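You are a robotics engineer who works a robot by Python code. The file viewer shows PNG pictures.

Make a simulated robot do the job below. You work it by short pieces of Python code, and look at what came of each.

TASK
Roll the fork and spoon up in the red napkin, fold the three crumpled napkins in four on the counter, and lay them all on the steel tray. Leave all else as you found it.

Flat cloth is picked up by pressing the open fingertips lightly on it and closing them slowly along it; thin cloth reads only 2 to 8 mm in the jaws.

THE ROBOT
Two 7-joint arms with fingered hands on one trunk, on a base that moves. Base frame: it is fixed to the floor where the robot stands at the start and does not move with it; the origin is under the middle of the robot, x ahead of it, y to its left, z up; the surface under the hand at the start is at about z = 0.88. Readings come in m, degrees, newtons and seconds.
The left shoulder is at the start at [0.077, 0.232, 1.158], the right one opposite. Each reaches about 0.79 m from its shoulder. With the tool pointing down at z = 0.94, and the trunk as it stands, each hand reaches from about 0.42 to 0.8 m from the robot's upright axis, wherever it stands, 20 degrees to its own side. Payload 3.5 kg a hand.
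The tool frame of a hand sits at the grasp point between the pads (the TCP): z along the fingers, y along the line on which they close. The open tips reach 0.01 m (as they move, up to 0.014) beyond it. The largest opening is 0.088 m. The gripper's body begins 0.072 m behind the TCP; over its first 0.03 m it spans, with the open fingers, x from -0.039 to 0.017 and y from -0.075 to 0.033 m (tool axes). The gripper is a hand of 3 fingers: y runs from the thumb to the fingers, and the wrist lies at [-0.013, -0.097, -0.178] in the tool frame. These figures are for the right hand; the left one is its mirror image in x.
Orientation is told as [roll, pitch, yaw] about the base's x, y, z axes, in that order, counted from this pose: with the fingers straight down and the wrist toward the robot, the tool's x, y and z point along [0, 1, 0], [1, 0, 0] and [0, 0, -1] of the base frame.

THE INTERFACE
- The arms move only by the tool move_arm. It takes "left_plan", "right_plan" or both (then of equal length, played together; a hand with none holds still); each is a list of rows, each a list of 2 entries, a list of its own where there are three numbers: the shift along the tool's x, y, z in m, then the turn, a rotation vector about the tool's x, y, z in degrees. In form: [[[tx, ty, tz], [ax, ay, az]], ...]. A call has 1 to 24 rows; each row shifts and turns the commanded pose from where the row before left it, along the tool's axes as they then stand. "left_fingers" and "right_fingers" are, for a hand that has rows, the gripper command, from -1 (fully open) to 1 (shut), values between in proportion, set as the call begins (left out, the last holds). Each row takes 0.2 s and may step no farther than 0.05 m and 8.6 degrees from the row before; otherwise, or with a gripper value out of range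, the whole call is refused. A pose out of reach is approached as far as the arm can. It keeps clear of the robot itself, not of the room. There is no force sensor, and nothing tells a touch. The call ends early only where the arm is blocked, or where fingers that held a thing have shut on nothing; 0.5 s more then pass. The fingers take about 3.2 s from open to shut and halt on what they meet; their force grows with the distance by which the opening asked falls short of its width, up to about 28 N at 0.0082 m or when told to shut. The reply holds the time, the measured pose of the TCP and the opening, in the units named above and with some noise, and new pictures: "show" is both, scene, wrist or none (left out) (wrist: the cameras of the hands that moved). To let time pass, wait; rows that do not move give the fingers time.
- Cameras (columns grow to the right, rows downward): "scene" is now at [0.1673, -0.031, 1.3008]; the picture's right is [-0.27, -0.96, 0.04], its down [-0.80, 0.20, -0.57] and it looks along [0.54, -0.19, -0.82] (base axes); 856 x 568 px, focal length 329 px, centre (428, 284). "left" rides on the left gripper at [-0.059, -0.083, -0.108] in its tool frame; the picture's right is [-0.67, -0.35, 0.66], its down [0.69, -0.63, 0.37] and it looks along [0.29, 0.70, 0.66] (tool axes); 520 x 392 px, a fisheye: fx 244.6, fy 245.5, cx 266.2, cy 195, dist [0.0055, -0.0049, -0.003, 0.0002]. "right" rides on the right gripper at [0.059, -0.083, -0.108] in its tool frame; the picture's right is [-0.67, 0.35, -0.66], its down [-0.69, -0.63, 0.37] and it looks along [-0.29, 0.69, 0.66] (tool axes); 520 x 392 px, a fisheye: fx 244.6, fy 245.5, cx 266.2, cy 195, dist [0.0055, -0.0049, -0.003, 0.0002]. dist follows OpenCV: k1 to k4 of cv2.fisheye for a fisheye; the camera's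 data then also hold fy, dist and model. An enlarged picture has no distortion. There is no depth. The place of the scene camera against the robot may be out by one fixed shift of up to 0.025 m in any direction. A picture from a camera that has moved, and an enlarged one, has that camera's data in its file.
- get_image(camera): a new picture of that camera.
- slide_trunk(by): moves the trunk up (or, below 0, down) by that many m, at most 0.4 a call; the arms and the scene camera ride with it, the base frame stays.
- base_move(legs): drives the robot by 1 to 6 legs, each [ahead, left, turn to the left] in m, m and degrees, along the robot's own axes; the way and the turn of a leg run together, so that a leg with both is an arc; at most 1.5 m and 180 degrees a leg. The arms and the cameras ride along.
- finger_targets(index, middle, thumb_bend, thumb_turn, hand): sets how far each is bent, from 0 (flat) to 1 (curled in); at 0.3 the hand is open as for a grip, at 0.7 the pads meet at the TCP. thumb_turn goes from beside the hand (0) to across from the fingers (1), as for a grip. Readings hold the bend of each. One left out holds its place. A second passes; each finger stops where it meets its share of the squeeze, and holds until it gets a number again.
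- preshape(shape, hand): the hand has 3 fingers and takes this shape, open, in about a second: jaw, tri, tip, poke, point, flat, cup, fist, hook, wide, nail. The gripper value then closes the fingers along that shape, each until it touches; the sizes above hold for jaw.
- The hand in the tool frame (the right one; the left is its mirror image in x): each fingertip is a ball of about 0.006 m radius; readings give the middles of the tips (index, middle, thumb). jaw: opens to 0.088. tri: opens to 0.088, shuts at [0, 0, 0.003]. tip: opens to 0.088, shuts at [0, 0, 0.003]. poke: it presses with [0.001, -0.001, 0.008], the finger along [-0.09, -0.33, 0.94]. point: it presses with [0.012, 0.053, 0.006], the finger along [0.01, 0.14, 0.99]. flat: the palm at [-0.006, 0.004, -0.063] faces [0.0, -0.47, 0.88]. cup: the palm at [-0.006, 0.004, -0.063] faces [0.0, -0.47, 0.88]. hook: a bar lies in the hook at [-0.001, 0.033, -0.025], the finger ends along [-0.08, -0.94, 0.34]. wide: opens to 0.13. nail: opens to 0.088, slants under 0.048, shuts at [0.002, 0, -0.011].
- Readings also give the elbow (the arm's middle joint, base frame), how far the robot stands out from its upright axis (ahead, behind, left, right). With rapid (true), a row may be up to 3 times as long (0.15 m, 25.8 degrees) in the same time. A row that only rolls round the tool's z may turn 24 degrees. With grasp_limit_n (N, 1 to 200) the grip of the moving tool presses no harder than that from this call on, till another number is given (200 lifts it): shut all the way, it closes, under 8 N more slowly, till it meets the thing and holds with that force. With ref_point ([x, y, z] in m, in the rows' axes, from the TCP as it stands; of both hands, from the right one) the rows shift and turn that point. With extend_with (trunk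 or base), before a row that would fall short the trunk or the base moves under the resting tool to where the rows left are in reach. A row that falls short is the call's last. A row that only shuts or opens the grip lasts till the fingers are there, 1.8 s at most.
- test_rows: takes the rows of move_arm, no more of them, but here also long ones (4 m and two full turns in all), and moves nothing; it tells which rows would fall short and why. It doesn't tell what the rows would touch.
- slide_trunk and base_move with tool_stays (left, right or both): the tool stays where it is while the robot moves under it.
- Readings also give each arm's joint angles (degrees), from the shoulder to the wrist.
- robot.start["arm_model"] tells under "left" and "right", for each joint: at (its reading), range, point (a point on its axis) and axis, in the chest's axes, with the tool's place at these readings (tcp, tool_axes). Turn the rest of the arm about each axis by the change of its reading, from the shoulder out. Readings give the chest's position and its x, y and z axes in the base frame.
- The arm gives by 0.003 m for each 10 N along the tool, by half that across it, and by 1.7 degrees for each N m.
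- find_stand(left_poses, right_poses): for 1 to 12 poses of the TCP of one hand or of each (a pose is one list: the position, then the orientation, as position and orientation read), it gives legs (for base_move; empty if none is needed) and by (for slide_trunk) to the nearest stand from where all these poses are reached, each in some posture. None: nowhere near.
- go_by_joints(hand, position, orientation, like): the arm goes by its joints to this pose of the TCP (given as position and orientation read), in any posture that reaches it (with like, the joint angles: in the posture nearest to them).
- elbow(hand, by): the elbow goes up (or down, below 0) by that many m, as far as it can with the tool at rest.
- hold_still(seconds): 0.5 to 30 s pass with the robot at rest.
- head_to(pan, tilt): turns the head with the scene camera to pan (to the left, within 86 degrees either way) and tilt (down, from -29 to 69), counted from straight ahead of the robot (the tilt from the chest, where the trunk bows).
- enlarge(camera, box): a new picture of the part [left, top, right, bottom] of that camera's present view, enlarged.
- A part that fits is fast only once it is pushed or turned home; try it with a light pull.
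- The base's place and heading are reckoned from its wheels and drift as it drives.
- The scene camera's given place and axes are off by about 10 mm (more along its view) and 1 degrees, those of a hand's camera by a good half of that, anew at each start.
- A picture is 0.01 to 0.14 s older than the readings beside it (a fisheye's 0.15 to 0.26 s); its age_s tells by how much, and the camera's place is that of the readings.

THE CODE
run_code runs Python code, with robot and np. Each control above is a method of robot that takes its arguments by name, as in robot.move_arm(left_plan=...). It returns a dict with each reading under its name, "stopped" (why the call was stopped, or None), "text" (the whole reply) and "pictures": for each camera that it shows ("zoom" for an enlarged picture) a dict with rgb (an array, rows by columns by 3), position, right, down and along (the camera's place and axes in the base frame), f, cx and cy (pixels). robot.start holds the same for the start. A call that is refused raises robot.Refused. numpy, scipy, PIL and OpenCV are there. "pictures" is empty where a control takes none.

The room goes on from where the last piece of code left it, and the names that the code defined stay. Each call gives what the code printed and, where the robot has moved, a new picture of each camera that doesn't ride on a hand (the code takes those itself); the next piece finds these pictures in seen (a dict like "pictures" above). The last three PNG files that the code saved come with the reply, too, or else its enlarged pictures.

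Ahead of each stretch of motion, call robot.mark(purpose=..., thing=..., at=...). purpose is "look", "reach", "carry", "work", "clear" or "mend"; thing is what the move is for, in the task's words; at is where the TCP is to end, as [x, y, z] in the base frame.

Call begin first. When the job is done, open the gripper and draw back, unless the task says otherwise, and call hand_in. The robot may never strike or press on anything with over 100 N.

Request:
begin()

```text
The code runs in /workdir/runs/start0.
time_s: 0.0
left_position: [0.4672, 0.0241, 1.1081]
left_orientation: [0.0, 0.1, 0.1]
left_grip_width: 0.0876
left_shape: jaw
left_bend: [0.3, 0.3, 0.3, 0.97]
left_fingertips: [[-0.0055, 0.0486, 0.0019], [0.009, 0.0494, 0.0025], [-0.0003, -0.0501, 0.001]]
left_joint angles: [111.6, 47.6, -69.1, 112.9, 112.7, -114.0, 126.7]
left_elbow: [0.346, 0.323, 1.262]
right_position: [0.4115, -0.3817, 1.1054]
right_orientation: [0.1, 0.0, 0.0]
right_grip_width: 0.0876
right_shape: jaw
right_bend: [0.3, 0.3, 0.3, 0.97]
right_fingertips: [[0.0048, 0.0494, 0.0019], [-0.0081, 0.0501, 0.0028], [-0.0001, -0.0503, 0.0009]]
right_joint angles: [38.5, 134.7, -26.1, 124.5, -80.5, 49.0, -164.2]
right_elbow: [0.038, -0.465, 1.335]
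trunk travel left (down, up): [-0.217, 0.238]
robot x, y, heading: [0.0023, 0.0045, 0.0]
stands out: [0.53, 0.23, 0.38, 0.54]
chest position: [0.0182, -0.0012, 1.1394]
chest axes: [[0.9883, 0.0002, -0.1522], [0.0, 1.0, 0.0011], [0.1522, -0.0011, 0.9883]]
head pan, tilt: [-16.1, 47.0]
at 0 s; pictures: scene
```

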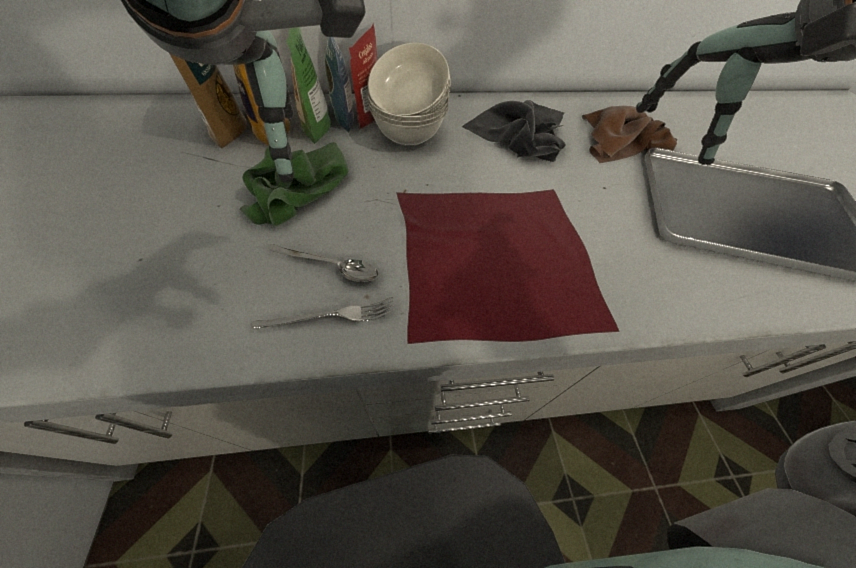

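```python
import json
s=robot.start
print(s.keys())
p=s['pictures']['scene']
print({k:v for k,v in p.items() if k!='rgb'})
print(s['arm_model'])
print(s['text'])
from PIL import Image
for i,b in enumerate([[200,100,420,340],[380,80,640,360],[560,60,856,300]]):
    r=robot.enlarge(camera='scene',box=b)
    z=r['pictures']['zoom']; print(z['rgb'].shape,{k:v for k,v in z.items() if k!='rgb'})
```

```text
dict_keys(['stopped', 'text', 'time_s', 'left_position', 'left_orientation', 'left_grip_width', 'left_shape', 'left_bend', 'left_fingertips', 'left_joint angles', 'left_elbow', 'right_position', 'right_orientation', 'right_grip_width', 'right_shape', 'right_bend', 'right_fingertips', 'right_joint angles', 'right_elbow', 'trunk travel left (down, up)', 'robot x, y, heading', 'stands out', 'chest position', 'chest axes', 'head pan, tilt', 'pictures', 'arm_model'])
{'position': array([ 0.1673, -0.031 ,  1.3008]), 'right': array([-0.2735, -0.961 ,  0.0411]), 'down': array([-0.7982,  0.2029, -0.5672]), 'along': array([ 0.5367, -0.1879, -0.8225]), 'f': 329.1, 'cx': 428.0, 'cy': 284.0, 'age_s': 0.046}
{'left': {'at': [111.6, 47.63, -69.1, 112.88, 112.71, -113.98, 126.72], 'range': [[-66.0, 170.0], [-23.0, 147.0], [-147.0, 147.0], [2.0, 144.0], [-164.0, 164.0], [-164.0, 164.0], [-172.0, 172.0]], 'point': [[0.0369, 0.1743, 0.0007], [0.0554, 0.2336, 0.0267], [0.1277, 0.2689, 0.0678], [0.3053, 0.3247, 0.1707], [0.3276, 0.2335, 0.1902], [0.3223, 0.0394, 0.2001], [0.3617, 0.0394, 0.1618]], 'axis': [[0.0006, -0.9557, -0.2945], [-0.3704, -0.2737, 0.8876], [-0.8005, -0.3906, -0.4546], [0.5141, -0.0578, -0.8558], [0.0274, 0.9983, -0.0509], [-0.843, 0.5164, -0.1507], [-0.7175, 0.0006, 0.6966]], 'slides': [False, False, False, False, False, False, False], 'tcp': [0.4454, 0.0265, 0.0393], 'tool_axes':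 [[-0.0012, 1.0, -0.002], [0.9881, 0.0015, 0.1538], [0.1538, -0.0018, -0.9881]]}, 'right': {'at': [38.47, 134.72, -26.13, 124.54, -80.52, 49.03, -164.24], 'range': [[-66.0, 170.0], [-23.0, 147.0], [-147.0, 147.0], [2.0, 144.0], [-164.0, 164.0], [-164.0, 164.0], [-172.0, 172.0]], 'point': [[0.0369, -0.1718, 0.0011], [0.0492, -0.2379, 0.0053], [0.0231, -0.3047, 0.0602], [-0.0106, -0.464, 0.1971], [0.0842, -0.4542, 0.208], [0.2674, -0.3919, 0.1897], [0.3069, -0.3919, 0.1514]], 'axis': [[-0.0009, -0.955, 0.2966], [-0.7814, -0.1844, -0.5962], [-0.2893, -0.7395, 0.6079], [-0.1523, 0.6625, 0.7334], [0.9425, 0.3208, -0.0941], [0.1955, 0.8331, -0.5175], [0.7178, -0.0006, -0.6963]], 'slides': [False, False, False, False, False, False, False], 'tcp': [0.3906, -0.3793, 0.0289], 'tool_axes': [[0.0003, 1.0, -0.0005], [0.988, -0.0002, 0.1542], [0.1542, -0.0006, -0.988]]}}
time_s: 0.0
left_position: [0.4672, 0.0241, 1.1081]
left_orientation: [0.0, 0.1, 0.1]
left_grip_width: 0.0876
left_shape: jaw
left_bend: [0.3, 0.3, 0.3, 0.97]
left_fingertips: [[-0.0055, 0.0486, 0.0019], [0.009, 0.0494, 0.0025], [-0.0003, -0.0501, 0.001]]
left_joint angles: [111.6, 47.6, -69.1, 112.9, 112.7, -114.0, 126.7]
left_elbow: [0.346, 0.323, 1.262]
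right_position: [0.4115, -0.3817, 1.1054]
right_orientation: [0.1, 0.0, 0.0]
right_grip_width: 0.0876
right_shape: jaw
right_bend: [0.3, 0.3, 0.3, 0.97]
right_fingertips: [[0.0048, 0.0494, 0.0019], [-0.0081, 0.0501, 0.0028], [-0.0001, -0.0503, 0.0009]]
right_joint angles: [38.5, 134.7, -26.1, 124.5, -80.5, 49.0, -164.2]
right_elbow: [0.038, -0.465, 1.335]
trunk travel left (down, up): [-0.217, 0.238]
robot x, y, heading: [0.0023, 0.0045, 0.0]
stands out: [0.53, 0.23, 0.38, 0.54]
chest position: [0.0182, -0.0012, 1.1394]
chest axes: [[0.9883, 0.0002, -0.1522], [0.0, 1.0, 0.0011], [0.1522, -0.0011, 0.9883]]
head pan, tilt: [-16.1, 47.0]
(568, 856, 3) {'position': array([ 0.1673, -0.031 ,  1.3008]), 'right': array([-0.2735, -0.961 ,  0.0411]), 'down': array([-0.7982,  0.2029, -0.5672]), 'along': array([ 0.5367, -0.1879, -0.8225]), 'f': 778.8, 'cx': 707.3, 'cy': 435.5, 'age_s': 0.046}
(568, 856, 3) {'position': array([ 0.1673, -0.031 ,  1.3008]), 'right': array([-0.2735, -0.961 ,  0.0411]), 'down': array([-0.7982,  0.2029, -0.5672]), 'along': array([ 0.5367, -0.1879, -0.8225]), 'f': 667.5, 'cx': 261.7, 'cy': 413.8, 'age_s': 0.046}
(568, 856, 3) {'position': array([ 0.1673, -0.031 ,  1.3008]), 'right': array([-0.2735, -0.961 ,  0.0411]), 'down': array([-0.7982,  0.2029, -0.5672]), 'along': array([ 0.5367, -0.1879, -0.8225]), 'f': 778.8, 'cx': -156.9, 'cy': 530.1, 'age_s': 0.046}
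at 0 s; pictures: 002_zoom.png, 003_zoom.png, 004_zoom.png
```

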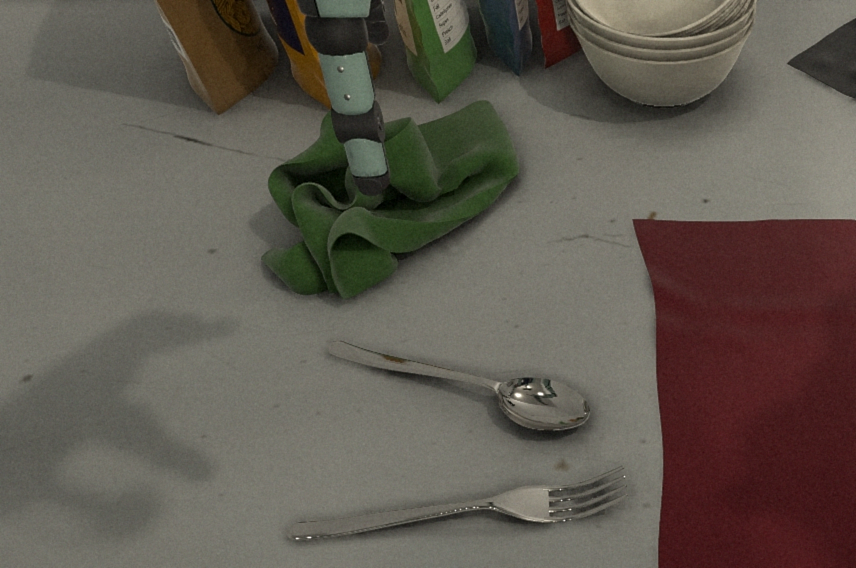

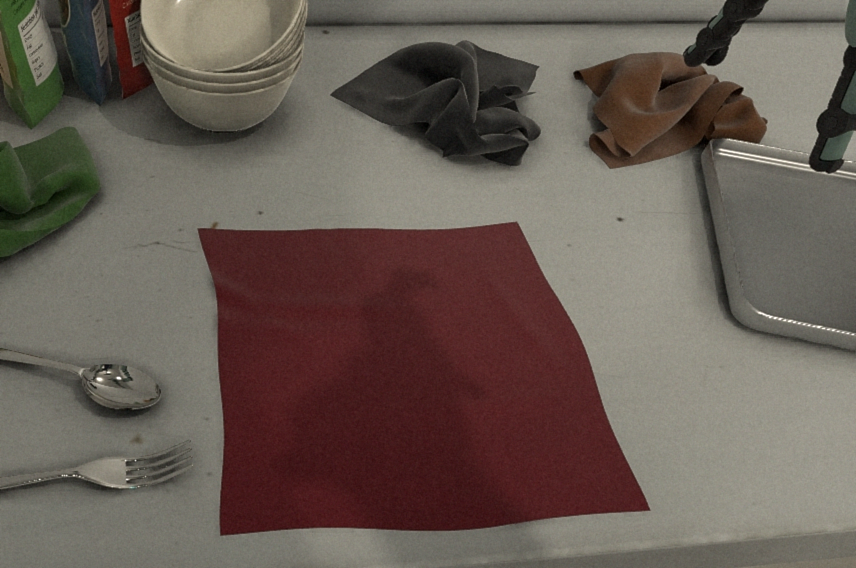

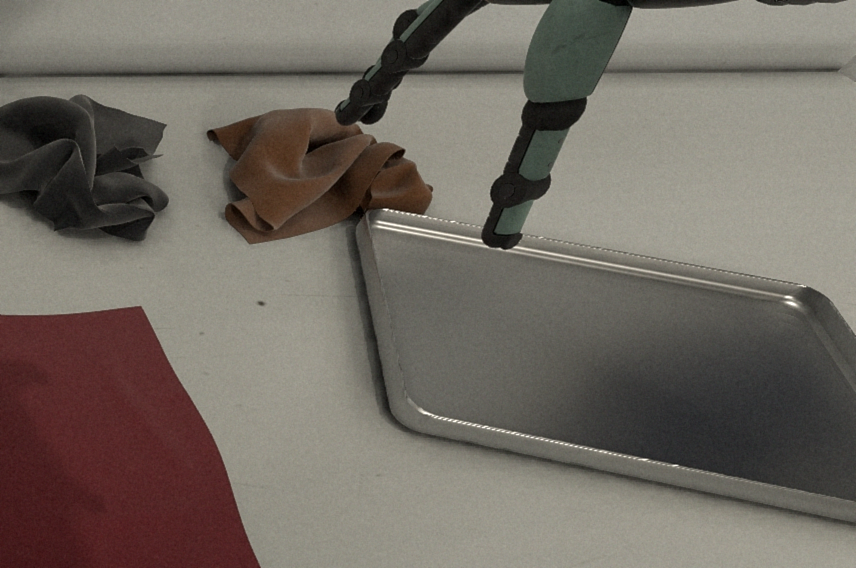

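```python
import cv2
from scipy.spatial.transform import Rotation as Rot
ZT=0.88
def ray(p,u,v):
    if 'dist' in p and p.get('dist') is not None:
        K=np.array([[p['f'],0,p['cx']],[0,p.get('fy',p['f']),p['cy']],[0,0,1.]])
        x,y=cv2.fisheye.undistortPoints(np.array([[[u,v]]],float),K,np.array(p['dist'],float))[0,0]
    else:
        x=(u-p['cx'])/p['f']; y=(v-p['cy'])/p['f']
    d=np.array(p['right'])*x+np.array(p['down'])*y+np.array(p['along'])
    return d/np.linalg.norm(d)
def onz(p,u,v,z=None):
    z=ZT if z is None else z
    d=ray(p,u,v); o=np.array(p['position'])
    return o+d*(z-o[2])/d[2]
def proj(p,P):
    P=np.asarray(P,float); q=P-np.array(p['position'])
    x=q@np.array(p['right']); y=q@np.array(p['down']); z=q@np.array(p['along'])
    if 'dist' in p and p.get('dist') is not None:
        r=np.hypot(x,y); th=np.arctan2(r,z); k=p['dist']
        td=th*(1+k[0]*th**2+k[1]*th**4+k[2]*th**6+k[3]*th**8)
        s=td/np.maximum(r,1e-9)
        return np.stack([p['cx']+p['f']*x*s,p['cy']+p.get('fy',p['f'])*y*s],-1)
    z=np.where(z>1e-3,z,np.nan)
    return np.stack([p['cx']+p['f']*x/z,p['cy']+p['f']*y/z],-1)
def topview(p,xr,yr,res=0.001,z=None,grid=0.05,name=None,gain=1.0):
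    z=ZT if z is None else z
    xs=np.arange(xr[1],xr[0],-res); ys=np.arange(yr[1],yr[0],-res)
    X,Y=np.meshgrid(xs,ys,indexing='ij')
    uv=proj(p,np.stack([X,Y,np.full_like(X,z)],-1)); uv=np.nan_to_num(uv,nan=-10).astype(np.float32)
    im=cv2.remap(np.ascontiguousarray(p['rgb']),uv[...,0],uv[...,1],cv2.INTER_CUBIC)
    im=np.clip(im.astype(float)*gain,0,255).astype(np.uint8)
    if grid:
        ov=im.copy()
        for gx in np.arange(np.ceil(xr[0]/grid)*grid,xr[1],grid):
            r=int(round((xr[1]-gx)/res)); cv2.line(ov,(0,r),(im.shape[1],r),(255,255,0),1)
        for gy in np.arange(np.ceil(yr[0]/grid)*grid,yr[1],grid):
            c=int(round((yr[1]-gy)/res)); cv2.line(ov,(c,0),(c,im.shape[0]),(255,255,0),1)
        im=cv2.addWeighted(ov,0.25,im,0.75,0)
        for gx in np.arange(np.ceil(xr[0]/grid)*grid,xr[1],grid):
            r=int(round((xr[1]-gx)/res)); cv2.putText(im,'%.2f'%gx,(0,r-2),0,0.4,(0,255,255),1)
        for gy in np.arange(np.ceil(yr[0]/grid)*grid,yr[1],grid):
            c=int(round((yr[1]-gy)/res)); cv2.putText(im,'%.2f'%gy,(c-15,12),0,0.38,(0,255,255),1)
    if name: Image.fromarray(im).save(name)
    return im
p=robot.get_image(camera='scene')['pictures']['scene']
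topview(p,(0.2,0.9),(-0.9,0.45),0.001,name='top.png',gain=1.3)
pl=robot.get_image(camera='left')['pictures']['left']; pr=robot.get_image(camera='right')['pictures']['right']
Image.fromarray(pl['rgb']).save('l.png');Image.fromarray(pr['rgb']).save('r.png')
print({k:v for k,v in pl.items() if k!='rgb'})
p0,pl0,pr0=p,pl,pr
```

```text
{'position': array([ 0.3832, -0.0338,  1.2169]), 'right': array([-0.3482, -0.6697, -0.656 ]), 'down': array([-0.6309,  0.685 , -0.3643]), 'along': array([ 0.6933,  0.287 , -0.661 ]), 'f': 244.6, 'cx': 266.2, 'cy': 195.0, 'fy': 245.5, 'dist': array([ 0.0055, -0.0049, -0.003 ,  0.0002]), 'model': 'fisheye', 'age_s': 0.209}
at 0 s; pictures: top.png, l.png, r.png
```

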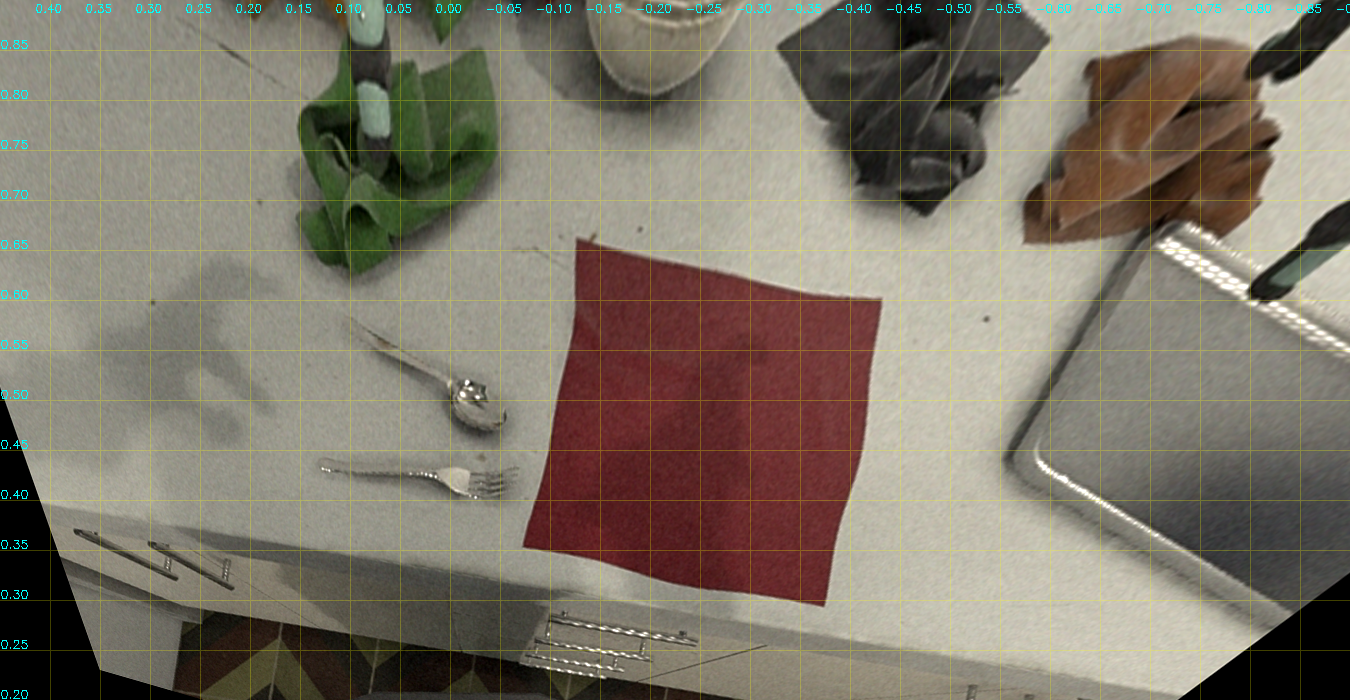

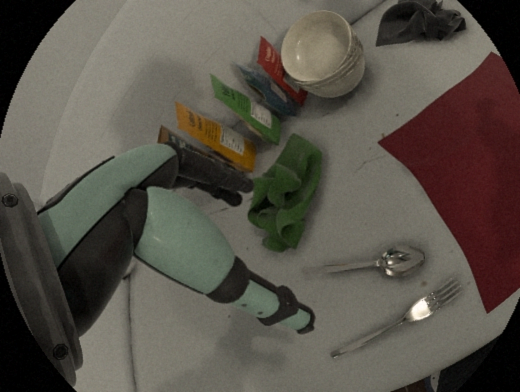

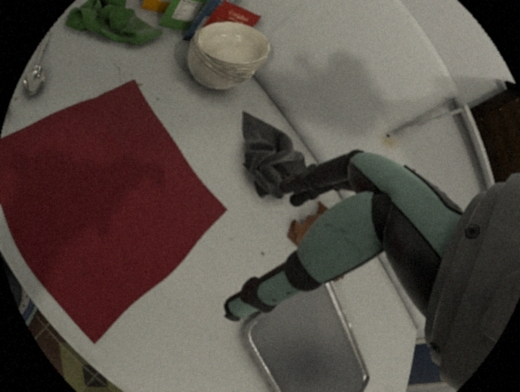

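```python
def tri(obs):
    A=np.zeros((3,3));b=np.zeros(3)
    for p,u,v in obs:
        d=ray(p,u,v);M=np.eye(3)-np.outer(d,d);A+=M;b+=M@np.array(p['position'])
    X=np.linalg.solve(A,b)
    res=[np.linalg.norm((np.eye(3)-np.outer(ray(p,u,v),ray(p,u,v)))@(X-p['position'])) for p,u,v in obs]
    return X,np.round(res,4)
np.set_printoptions(precision=4,suppress=True,linewidth=150)
print('far-left',tri([(p0,397,192.5),(pl0,378,143),(pr0,135,80)]))
print('far-right',tri([(p0,554,189.5),(pl0,494,53),(pr0,227,210)]))
print('near-left',tri([(p0,408,343.5),(pl0,487,312)]))
print('near-right',tri([(p0,619.5,331.5),(pr0,94,343)]))
for a in [(p0,397,192.5),(pl0,378,143),(pr0,135,80),(p0,554,189.5),(pl0,494,53),(pr0,227,210),(p0,408,343.5),(pl0,487,312),(p0,619.5,331.5),(pr0,94,343)]: print(onz(*a))
a=topview(pl0,(0.2,1.1),(-0.9,0.6),0.0012,name='topl.png',gain=1.5)
b=topview(pr0,(0.2,1.1),(-1.2,0.3),0.0012,name='topr.png',gain=1.5)
c=topview(p0,(0.1,1.1),(-1.2,0.6),0.0015,name='top.png',gain=1.3)
```

```text
far-left (array([ 0.6374, -0.1191,  0.8863]), array([0.0117, 0.0124, 0.0038]))
far-right (array([ 0.5716, -0.4099,  0.8937]), array([0.0099, 0.0103, 0.0028]))
near-left (array([ 0.3362, -0.0642,  0.9176]), array([0.0051, 0.0051]))
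near-right (array([ 0.2886, -0.3631,  0.8935]), array([0., 0.]))
[ 0.6609 -0.1278  0.88  ]
[ 0.6311 -0.1106  0.88  ]
[ 0.6416 -0.1196  0.88  ]
[ 0.5994 -0.4323  0.88  ]
[ 0.57   -0.4119  0.88  ]
[ 0.5811 -0.4163  0.88  ]
[ 0.3529 -0.0731  0.88  ]
[ 0.3306 -0.0623  0.88  ]
[ 0.2927 -0.3741  0.88  ]
[ 0.2869 -0.3647  0.88  ]
at 0 s; pictures: topl.png, topr.png, top.png
```

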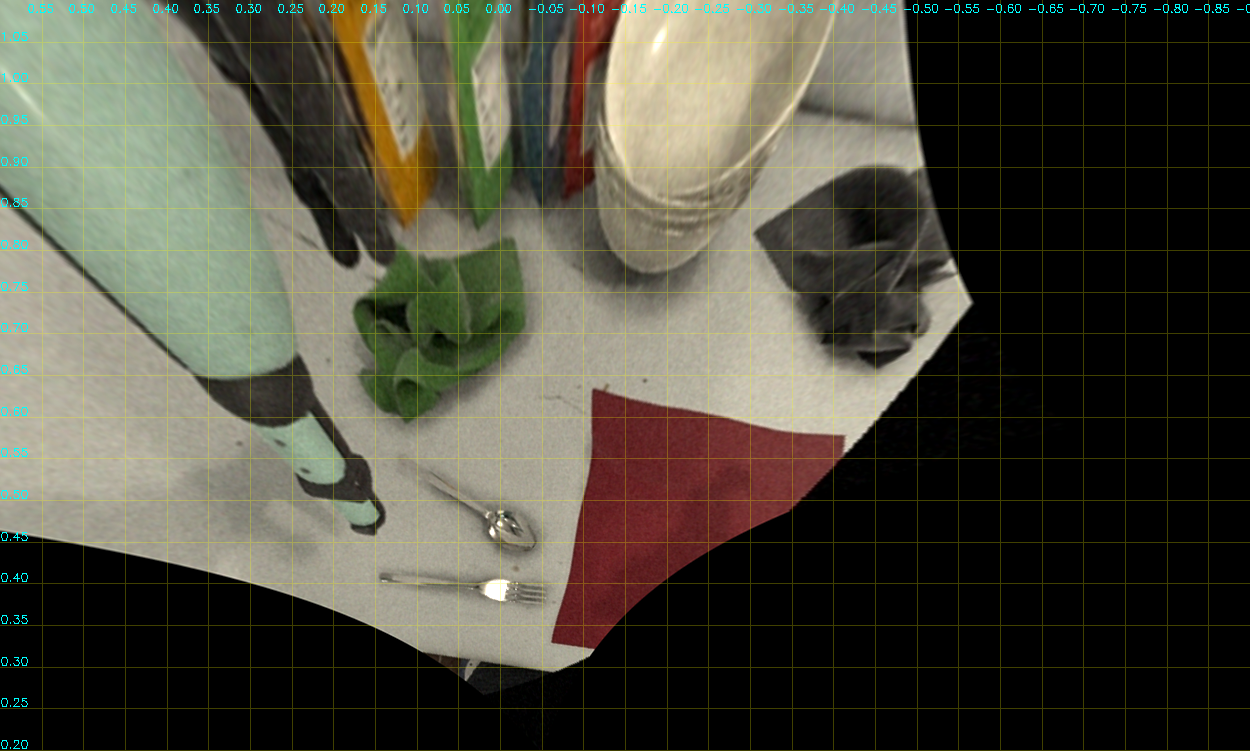

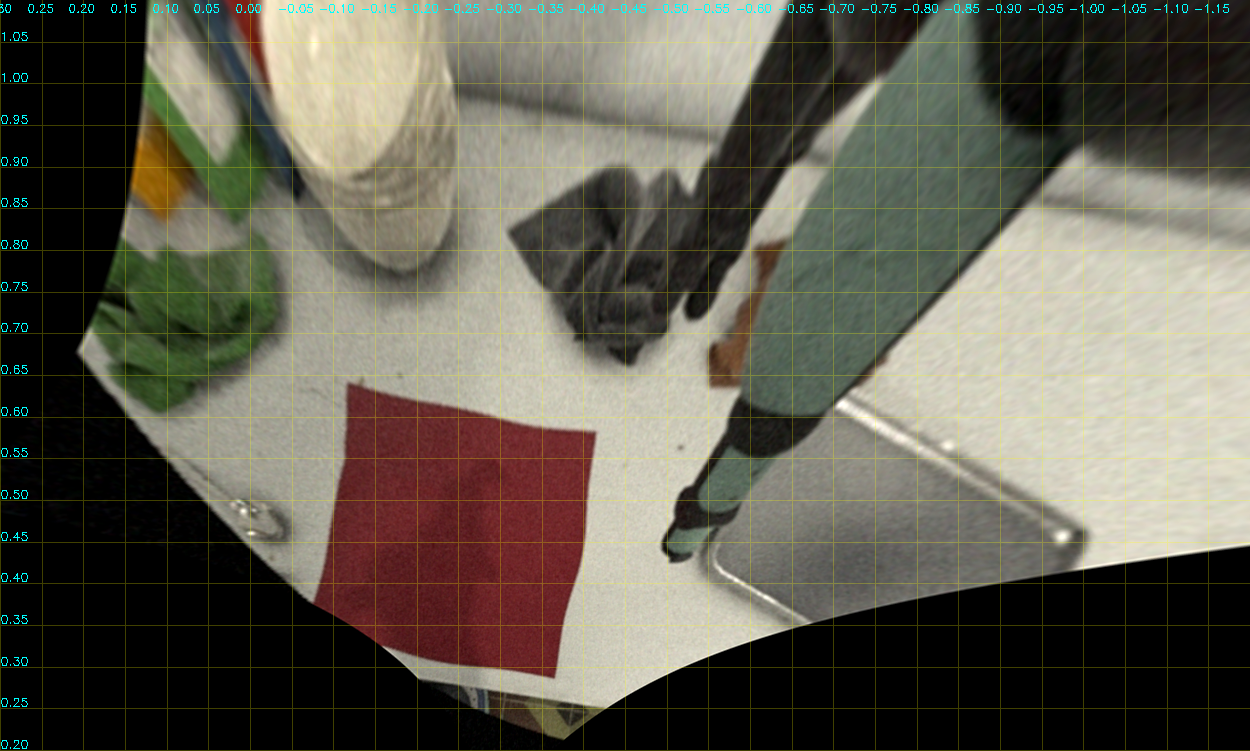

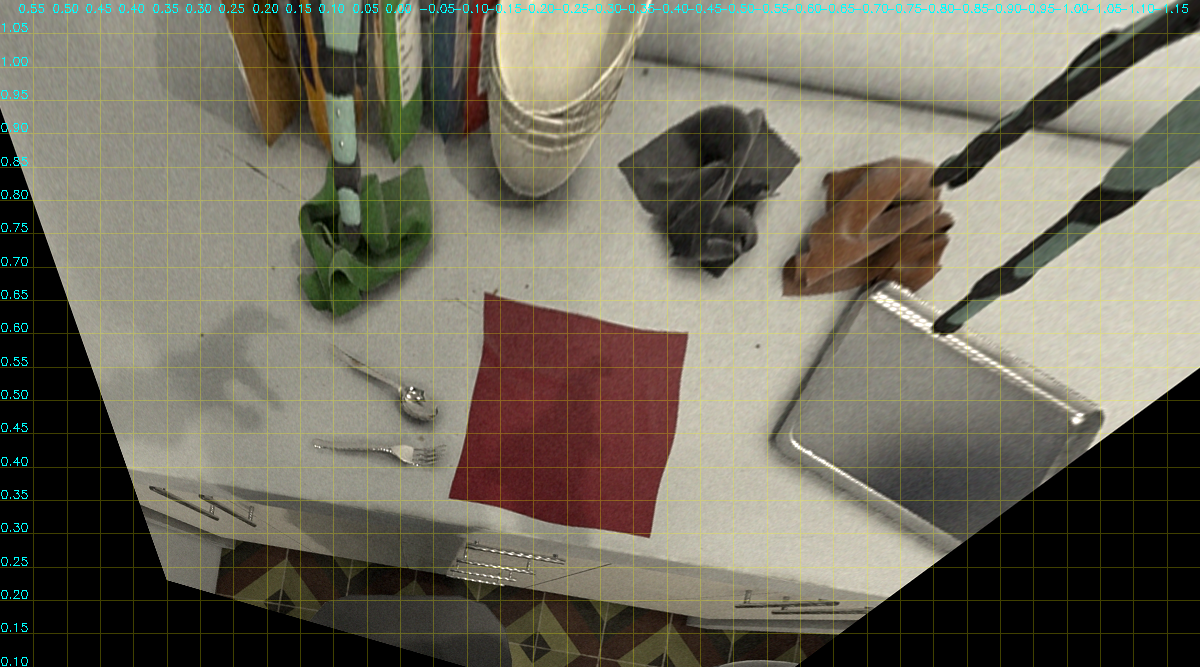

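```python
import time
def zoom(cam,box):
    return robot.enlarge(camera=cam,box=[int(b) for b in box])['pictures']['zoom']
def zoomat(cam,u,v,w=140):
    W,H=(856,568) if cam=='scene' else (520,392)
    h=w*H/W
    l=min(max(u-w/2,0),W-w);t=min(max(v-h/2,0),H-h)
    return zoom(cam,[l,t,l+w,t+h])
R0=np.array([[0,1,0],[1,0,0],[0,0,-1.]]).T
def Rof(o): return Rot.from_euler('xyz',o,degrees=True).as_matrix()@R0
def oriof(R): return Rot.from_matrix(R@R0.T).as_euler('xyz',degrees=True)
def tips(s,h): return np.array(s[h+'_position'])+np.array(s[h+'_fingertips'])@Rof(s[h+'_orientation']).T
def draw(p,pts,name=None,gain=1.4,rad=0.006,scale=1):
    im=np.clip(p['rgb'].astype(float)*gain,0,255).astype(np.uint8).copy()
    if scale!=1: im=cv2.resize(im,None,fx=scale,fy=scale,interpolation=cv2.INTER_CUBIC)
    for i,P in enumerate(pts):
        uv=proj(p,P)
        if not np.all(np.isfinite(uv)): continue
        uv=(uv+0.5)*scale-0.5
        r=rad*p['f']/np.linalg.norm(P-p['position'])*scale
        cv2.circle(im,(int(round(uv[0])),int(round(uv[1]))),max(int(r),2),(255,255,0),1)
        cv2.putText(im,str(i),(int(uv[0]+r),int(uv[1]-r)),0,0.4,(255,255,0),1)
    if name: Image.fromarray(im).save(name)
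    return im
t=time.time()
zs=zoomat('scene',680,125,150); zl=zoomat('left',275,250,230); zr=zoomat('right',265,250,230)
print(time.time()-t)
draw(zs,tips(s,'right'),'a.png');draw(zl,tips(s,'left'),'b.png');draw(zr,tips(s,'right'),'c.png')
print({k:v for k,v in zl.items() if k!='rgb'},zl['rgb'].shape)
```

```text
1.4068191051483154
{'position': array([ 0.3832, -0.0338,  1.2169]), 'right': array([-0.3482, -0.6697, -0.656 ]), 'down': array([-0.6309,  0.685 , -0.3643]), 'along': array([ 0.6933,  0.287 , -0.661 ]), 'f': 447.4, 'cx': 236.1, 'cy': 130.9, 'age_s': 0.209} (520, 520, 3)
at 0 s; pictures: a.png, b.png, c.png
```

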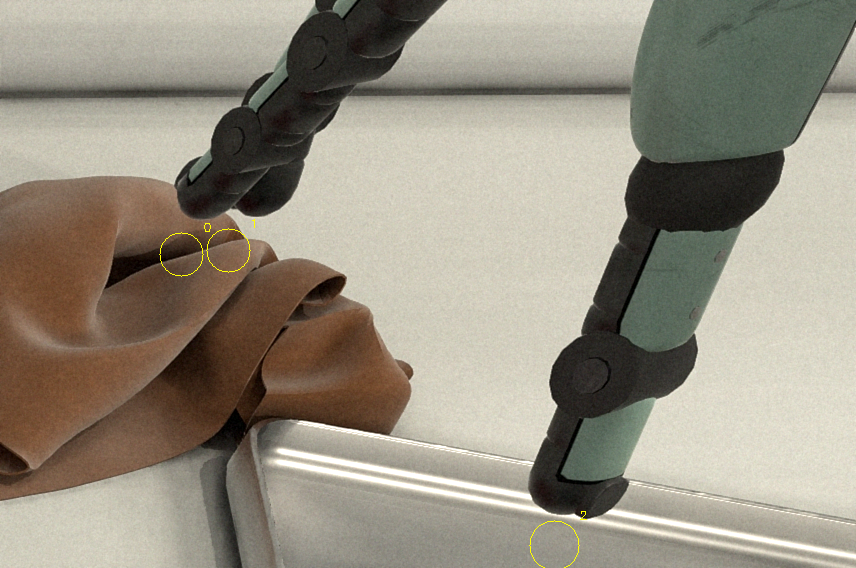

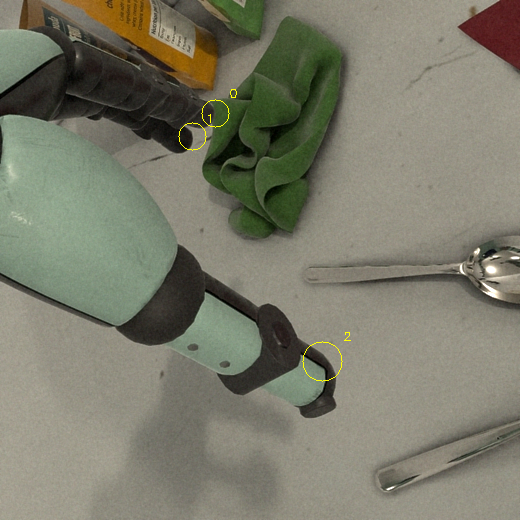

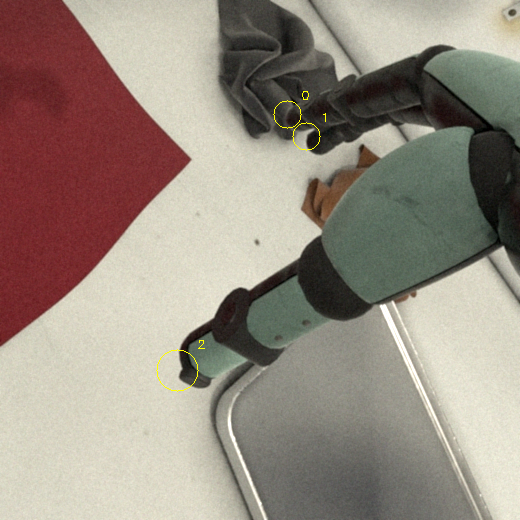

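```python
feat={'FL':[0.638,-0.117],'FR':[0.578,-0.414],'NL':[0.334,-0.064],'NR':[0.285,-0.365],'sp1':[0.562,-0.518],'sp2':[0.643,-0.176],'sp3':[0.568,0.311],'sp4':[0.668,0.205],'gry':[0.824,-0.309],'brn':[0.636,-0.553],'fork':[0.405,0.143]}
P0={'scene':p0,'left':pl0,'right':pr0}
tiles={}
for cam in P0:
    row=[]
    for k,(x,y) in feat.items():
        X=np.array([x,y,0.88])+(np.array([0.022,-0.013,0]) if cam=='scene' else 0)
        u,v=proj(P0[cam],X); W,H=(856,568) if cam=='scene' else (520,392)
        if not(5<u<W-5 and 5<v<H-5): row.append(np.zeros((200,200,3),np.uint8)); continue
        z=zoomat(cam,u,v,140 if cam=='scene' else 86)
        im=topview(z,(X[0]-0.03,X[0]+0.03-1e-6),(X[1]-0.03,X[1]+0.03-1e-6),0.0003,grid=0,gain=1.3)
        tiles[cam,k]=(z,X,im)
        im=im.copy();cv2.putText(im,cam+' '+k,(2,12),0,0.45,(255,255,0),1)
        row.append(im[:200,:200])
    tiles[cam]=np.hstack(row)
M=np.vstack([tiles[c] for c in P0])
Image.fromarray(M[:,:1200]).save('a.png');Image.fromarray(M[:,1200:]).save('b.png')
```

```text
at 0 s; pictures: a.png, b.png
```

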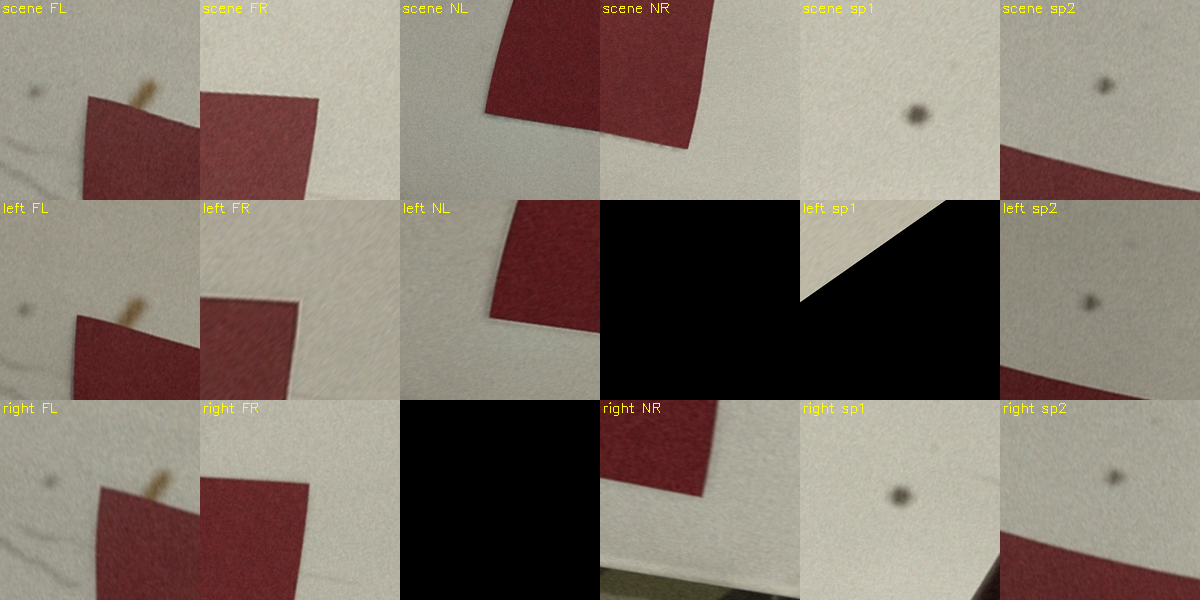

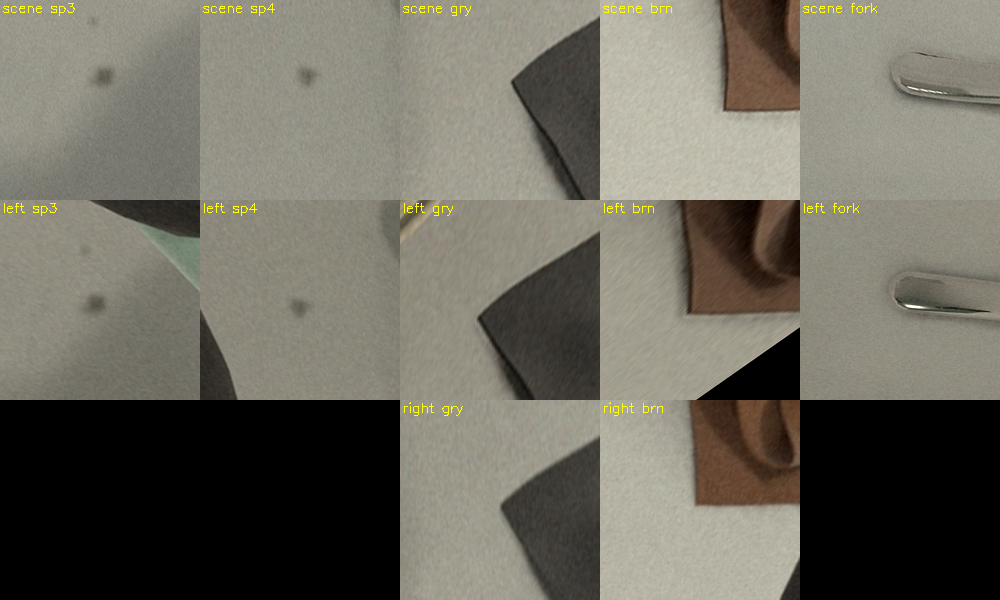

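```python
def crop(p,P,half=0.02,n=300,gain=2.0,pts=None):
    # virtual pinhole looking at P
    a=P-p['position'];d=np.linalg.norm(a);a=a/d
    r=np.cross(p['down'],a);r/=np.linalg.norm(r);dn=np.cross(a,r)
    q={'position':p['position'],'right':r,'down':dn,'along':a,'f':n/2*d/half,'cx':n/2,'cy':n/2}
    U,V=np.meshgrid(np.arange(n),np.arange(n))
    D=p['position']+a+((U-n/2)/q['f'])[...,None]*r+((V-n/2)/q['f'])[...,None]*dn
    uv=np.nan_to_num(proj(p,D),nan=-10).astype(np.float32)
    q['rgb']=cv2.remap(np.ascontiguousarray(p['rgb']),uv[...,0],uv[...,1],cv2.INTER_CUBIC)
    return q
def gam(im,g=0.55): return (255*(im/255.)**g).astype(np.uint8)
tc={};rows=[]
for cam,h,off in [('scene','right',[0.008,-0.008,0.012]),('scene','left',[0.008,-0.008,0.012]),('left','left',0),('right','right',0)]:
    T=tips(s,h);col=[]
    for j,P in enumerate([(T[0]+T[1])/2,T[2]]):
        P=P+np.array(off)
        u,v=proj(P0[cam],P); z=zoomat(cam,u,v,140 if cam=='scene' else 100)
        q=crop(z,P,0.025); tc[cam,h,j]=q
        col.append(gam(draw(q,T,gain=1)))
    rows.append(np.vstack(col))
Image.fromarray(np.hstack(rows)).save('a.png')
```

```text
at 0 s; pictures: a.png
```

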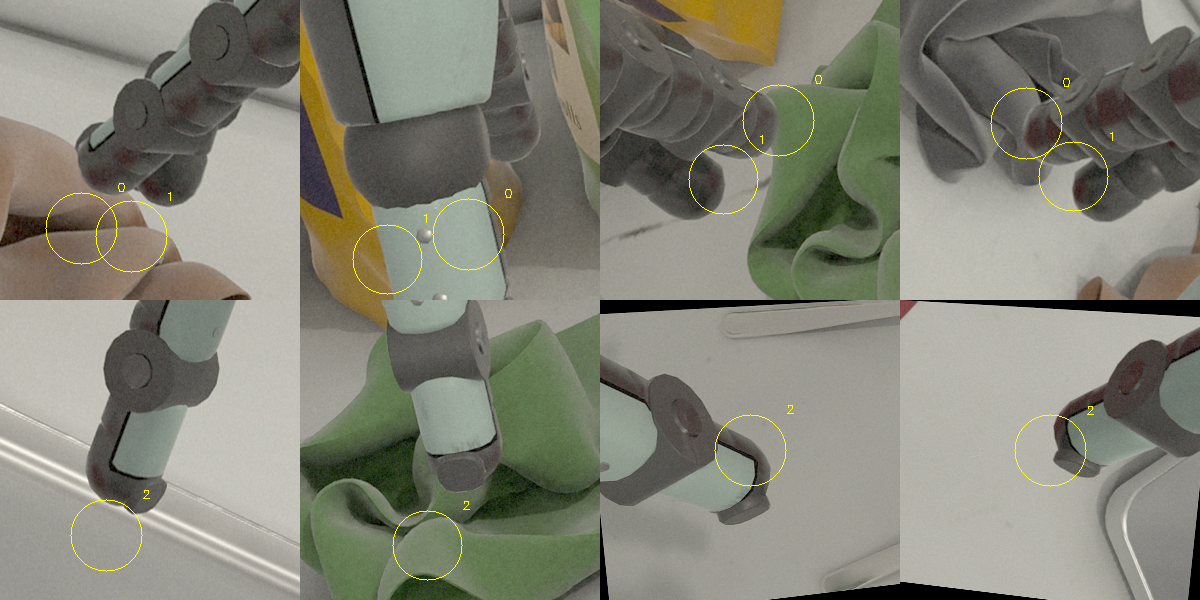

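```python
from scipy.optimize import least_squares
meas={'scene':dict(FL=(88,96),FR=(119,99),NL=(85,113),NR=(88,149),sp1=(117,115),sp2=(105,86),sp3=(103,76),sp4=(107,76),gry=(111,82),brn=(124,110)),
'left':dict(FL=(77,115),FR=(99,102),NL=(89,117),sp2=(90,102),sp3=(95,104),sp4=(100,107),gry=(78,118),brn=(88,113)),
'right':dict(FL=(101,86),FR=(109,84),NR=(103,97),sp1=(100,96),sp2=(115,77),gry=(101,106),brn=(95,105))}
def frame(p):
    M=np.array([p['right'],p['down'],p['along']],float).T
    U,_,Vt=np.linalg.svd(M); return U@Vt
OBS=[] # (cam, camera pos, camera frame, dir in cam, key or known point, sigma)
def addobs(cam,p,d,key,sig):
    F=frame(p);OBS.append((cam,np.array(p['position'],float),F,F.T@(d/np.linalg.norm(d)),key,sig))
for cam in meas:
    for k,(c,r) in meas[cam].items():
        z,X,_=tiles[cam,k]
        Pw=np.array([X[0]+0.03-r*0.0003,X[1]+0.03-c*0.0003,0.88])
        addobs(cam,P0[cam],Pw-P0[cam]['position'],k,0.0007 if k not in('gry','brn') else 0.001)
for cam,h,j,ti,uv in [('scene','right',0,0,(113,160)),('scene','right',0,1,(170,172)),('scene','right',1,2,(122,170)),('scene','left',1,2,(163,150)),
  ('left','left',0,0,(145,125)),('left','left',0,1,(90,185)),('left','left',1,2,(135,178)),('right','right',0,0,(155,130)),('right','right',0,1,(208,188)),('right','right',1,2,(188,138))]:
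    addobs(cam,P0[cam],ray(tc[cam,h,j],*uv),tips(s,h)[ti],0.002)
ZOFF={'FL':0.0015,'FR':0.0015,'NL':0.0015,'NR':0.0015}
FREE={'gry','brn'}
def solve(zprior=(0.88,0.006)):
    keys=sorted({o[4] for o in OBS if isinstance(o[4],str)})
    cams=['scene','left','right']
    x0=np.zeros(19+3*len(keys));x0[18]=0.88
    for i,k in enumerate(keys):
        o=[o for o in OBS if isinstance(o[4],str) and o[4]==k][0];d=o[2]@o[3];x0[19+3*i:22+3*i]=o[1]+d*(0.88-o[1][2])/d[2]
    def f(x):
        r=[]
        for ci,c in enumerate(cams):
            r+=list(x[6*ci:6*ci+3]/(0.012 if ci==0 else 0.004))+list(x[6*ci+3:6*ci+6]/np.radians(0.7 if ci==0 else 0.45))
        r.append((x[18]-zprior[0])/zprior[1])
        for i,k in enumerate(keys):
            r.append((x[21+3*i]-x[18]-ZOFF.get(k,0.003 if k in FREE else 0))/(0.004 if k in FREE else 0.0005))
        for cam,pos,F,d,key,sig in OBS:
            ci=cams.index(cam);o=pos+F@x[6*ci:6*ci+3];dd=F@Rot.from_rotvec(x[6*ci+3:6*ci+6]).apply(d)
            X=x[19+3*keys.index(key):22+3*keys.index(key)] if isinstance(key,str) else key
            r+=list(np.cross(dd,X-o)/sig)
        return np.array(r)
    S=least_squares(f,x0,x_scale=0.01);C=np.linalg.inv(S.jac.T@S.jac);sd=np.sqrt(np.diag(C))
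    cal={c:S.x[6*i:6*i+6] for i,c in enumerate(cams)}
    for i,c in enumerate(cams): print(c,cal[c][:3],np.degrees(cal[c][3:]),'sd',sd[6*i:6*i+3],np.degrees(sd[6*i+3:6*i+6]))
    print('z',S.x[18],sd[18],'cost',2*S.cost,len(S.fun)-len(x0))
    return cal,S.x[18],{k:S.x[19+3*i:22+3*i] for i,k in enumerate(keys)}
CAL,zt,PT=solve();print(PT)
```

```text
scene [-0.0034  0.01   -0.0044] [-1.0005 -0.1862 -0.6921] sd [0.0024 0.0019 0.0016] [0.2214 0.2378 0.1759]
left [ 0.0037 -0.001   0.0058] [ 0.1449  0.2896 -0.0206] sd [0.0012 0.0013 0.0017] [0.2627 0.2436 0.1787]
right [-0.005  -0.001  -0.0074] [-0.0297 -0.148  -0.5732] sd [0.0014 0.0015 0.0017] [0.2476 0.2941 0.1943]
z 0.8798472730306193 0.0027930390225925526 cost 19.133762788555554 85
{'FL': array([ 0.6307, -0.112 ,  0.8814]), 'FR': array([ 0.5756, -0.4105,  0.8814]), 'NL': array([ 0.3326, -0.0631,  0.8813]), 'NR': array([ 0.2777, -0.362 ,  0.8812]), 'brn': array([ 0.6293, -0.5454,  0.881 ]), 'gry': array([ 0.8121, -0.3012,  0.881 ]), 'sp1': array([ 0.5581, -0.5132,  0.8799]), 'sp2': array([ 0.6404, -0.1743,  0.8799]), 'sp3': array([0.5667, 0.301 , 0.8799]), 'sp4': array([0.6635, 0.1961, 0.8799])}
at 0 s; pictures: none, as the robot has not moved
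```

```python
def fix(p,cam):
    if p.get('fixed'): return p
    F=frame(p);c=CAL[cam];q=dict(p)
    q['position']=np.array(p['position'])+F@c[:3];G=F@Rot.from_rotvec(c[3:]).as_matrix()
    q['right'],q['down'],q['along']=G[:,0],G[:,1],G[:,2];q['fixed']=True;q['raw']=p;q['cam']=cam
    return q
def img(cam): return fix(robot.get_image(camera=cam)['pictures'][cam],cam)
def zm(cam,box): return fix(zoom(cam,box),cam)
def zmP(cam,P,half,base=None):
    p=base or img(cam);u,v=proj(p,np.array(P,float));W,H=(856,568) if cam=='scene' else (520,392)
    r=half*p['f']/np.linalg.norm(np.array(P)-p['position'])
    if cam=='scene':
        cs=np.array([proj(p,np.array(P)+half*np.array(d)) for d in [(1,0,0),(-1,0,0),(0,1,0),(0,-1,0),(0,0,.6)]])
        l,t=np.nanmin(cs,0);rr,b=np.nanmax(cs,0)
    else: l,t,rr,b=u-r,v-r,u+r,v+r
    return zm(cam,[max(l,0),max(t,0),min(rr,W),min(b,H)])
ps=fix(p0,'scene')
for nm,pts in [('front',[(0,405),(200,384),(400,362),(600,349),(850,327)]),('back',[(10,95),(170,94),(500,92),(800,90)])]:
    Q=np.array([onz(ps,*a) for a in pts]);k=np.polyfit(Q[:,1],Q[:,0],1);print(nm,Q[:,:2].tolist(),k,np.degrees(np.arctan(k[0])))
z=zm('scene',[225,215,415,345]);topview(z,(0.33,0.60),(-0.10,0.20),0.0003,name='a.png',gain=1.3,z=0.884)
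z=zm('scene',[455,85,600,180]);Image.fromarray(gam(z['rgb'],0.6)).save('b.png')
z=zm('scene',[565,85,705,180]);Image.fromarray(gam(z['rgb'],0.6)).save('c.png')
```

```text
front [[0.3745379942592363, 0.4127156861720601], [0.34406879723003314, 0.19652642129730558], [0.31098640753542733, -0.047932879870761], [0.2611793520765288, -0.3198477366242321], [0.1982411001425345, -0.7131498825386158]] [0.158  0.3127] 8.977022156390131
back [[1.1242198326553445, 0.6559132053876515], [1.0705608521171432, 0.3274349198519333], [0.9435832775426038, -0.4479533531687441], [0.8054938889870418, -1.2972999604033337]] [0.1632 1.0171] 9.270327370933177
at 0 s; pictures: a.png, b.png, c.png
```

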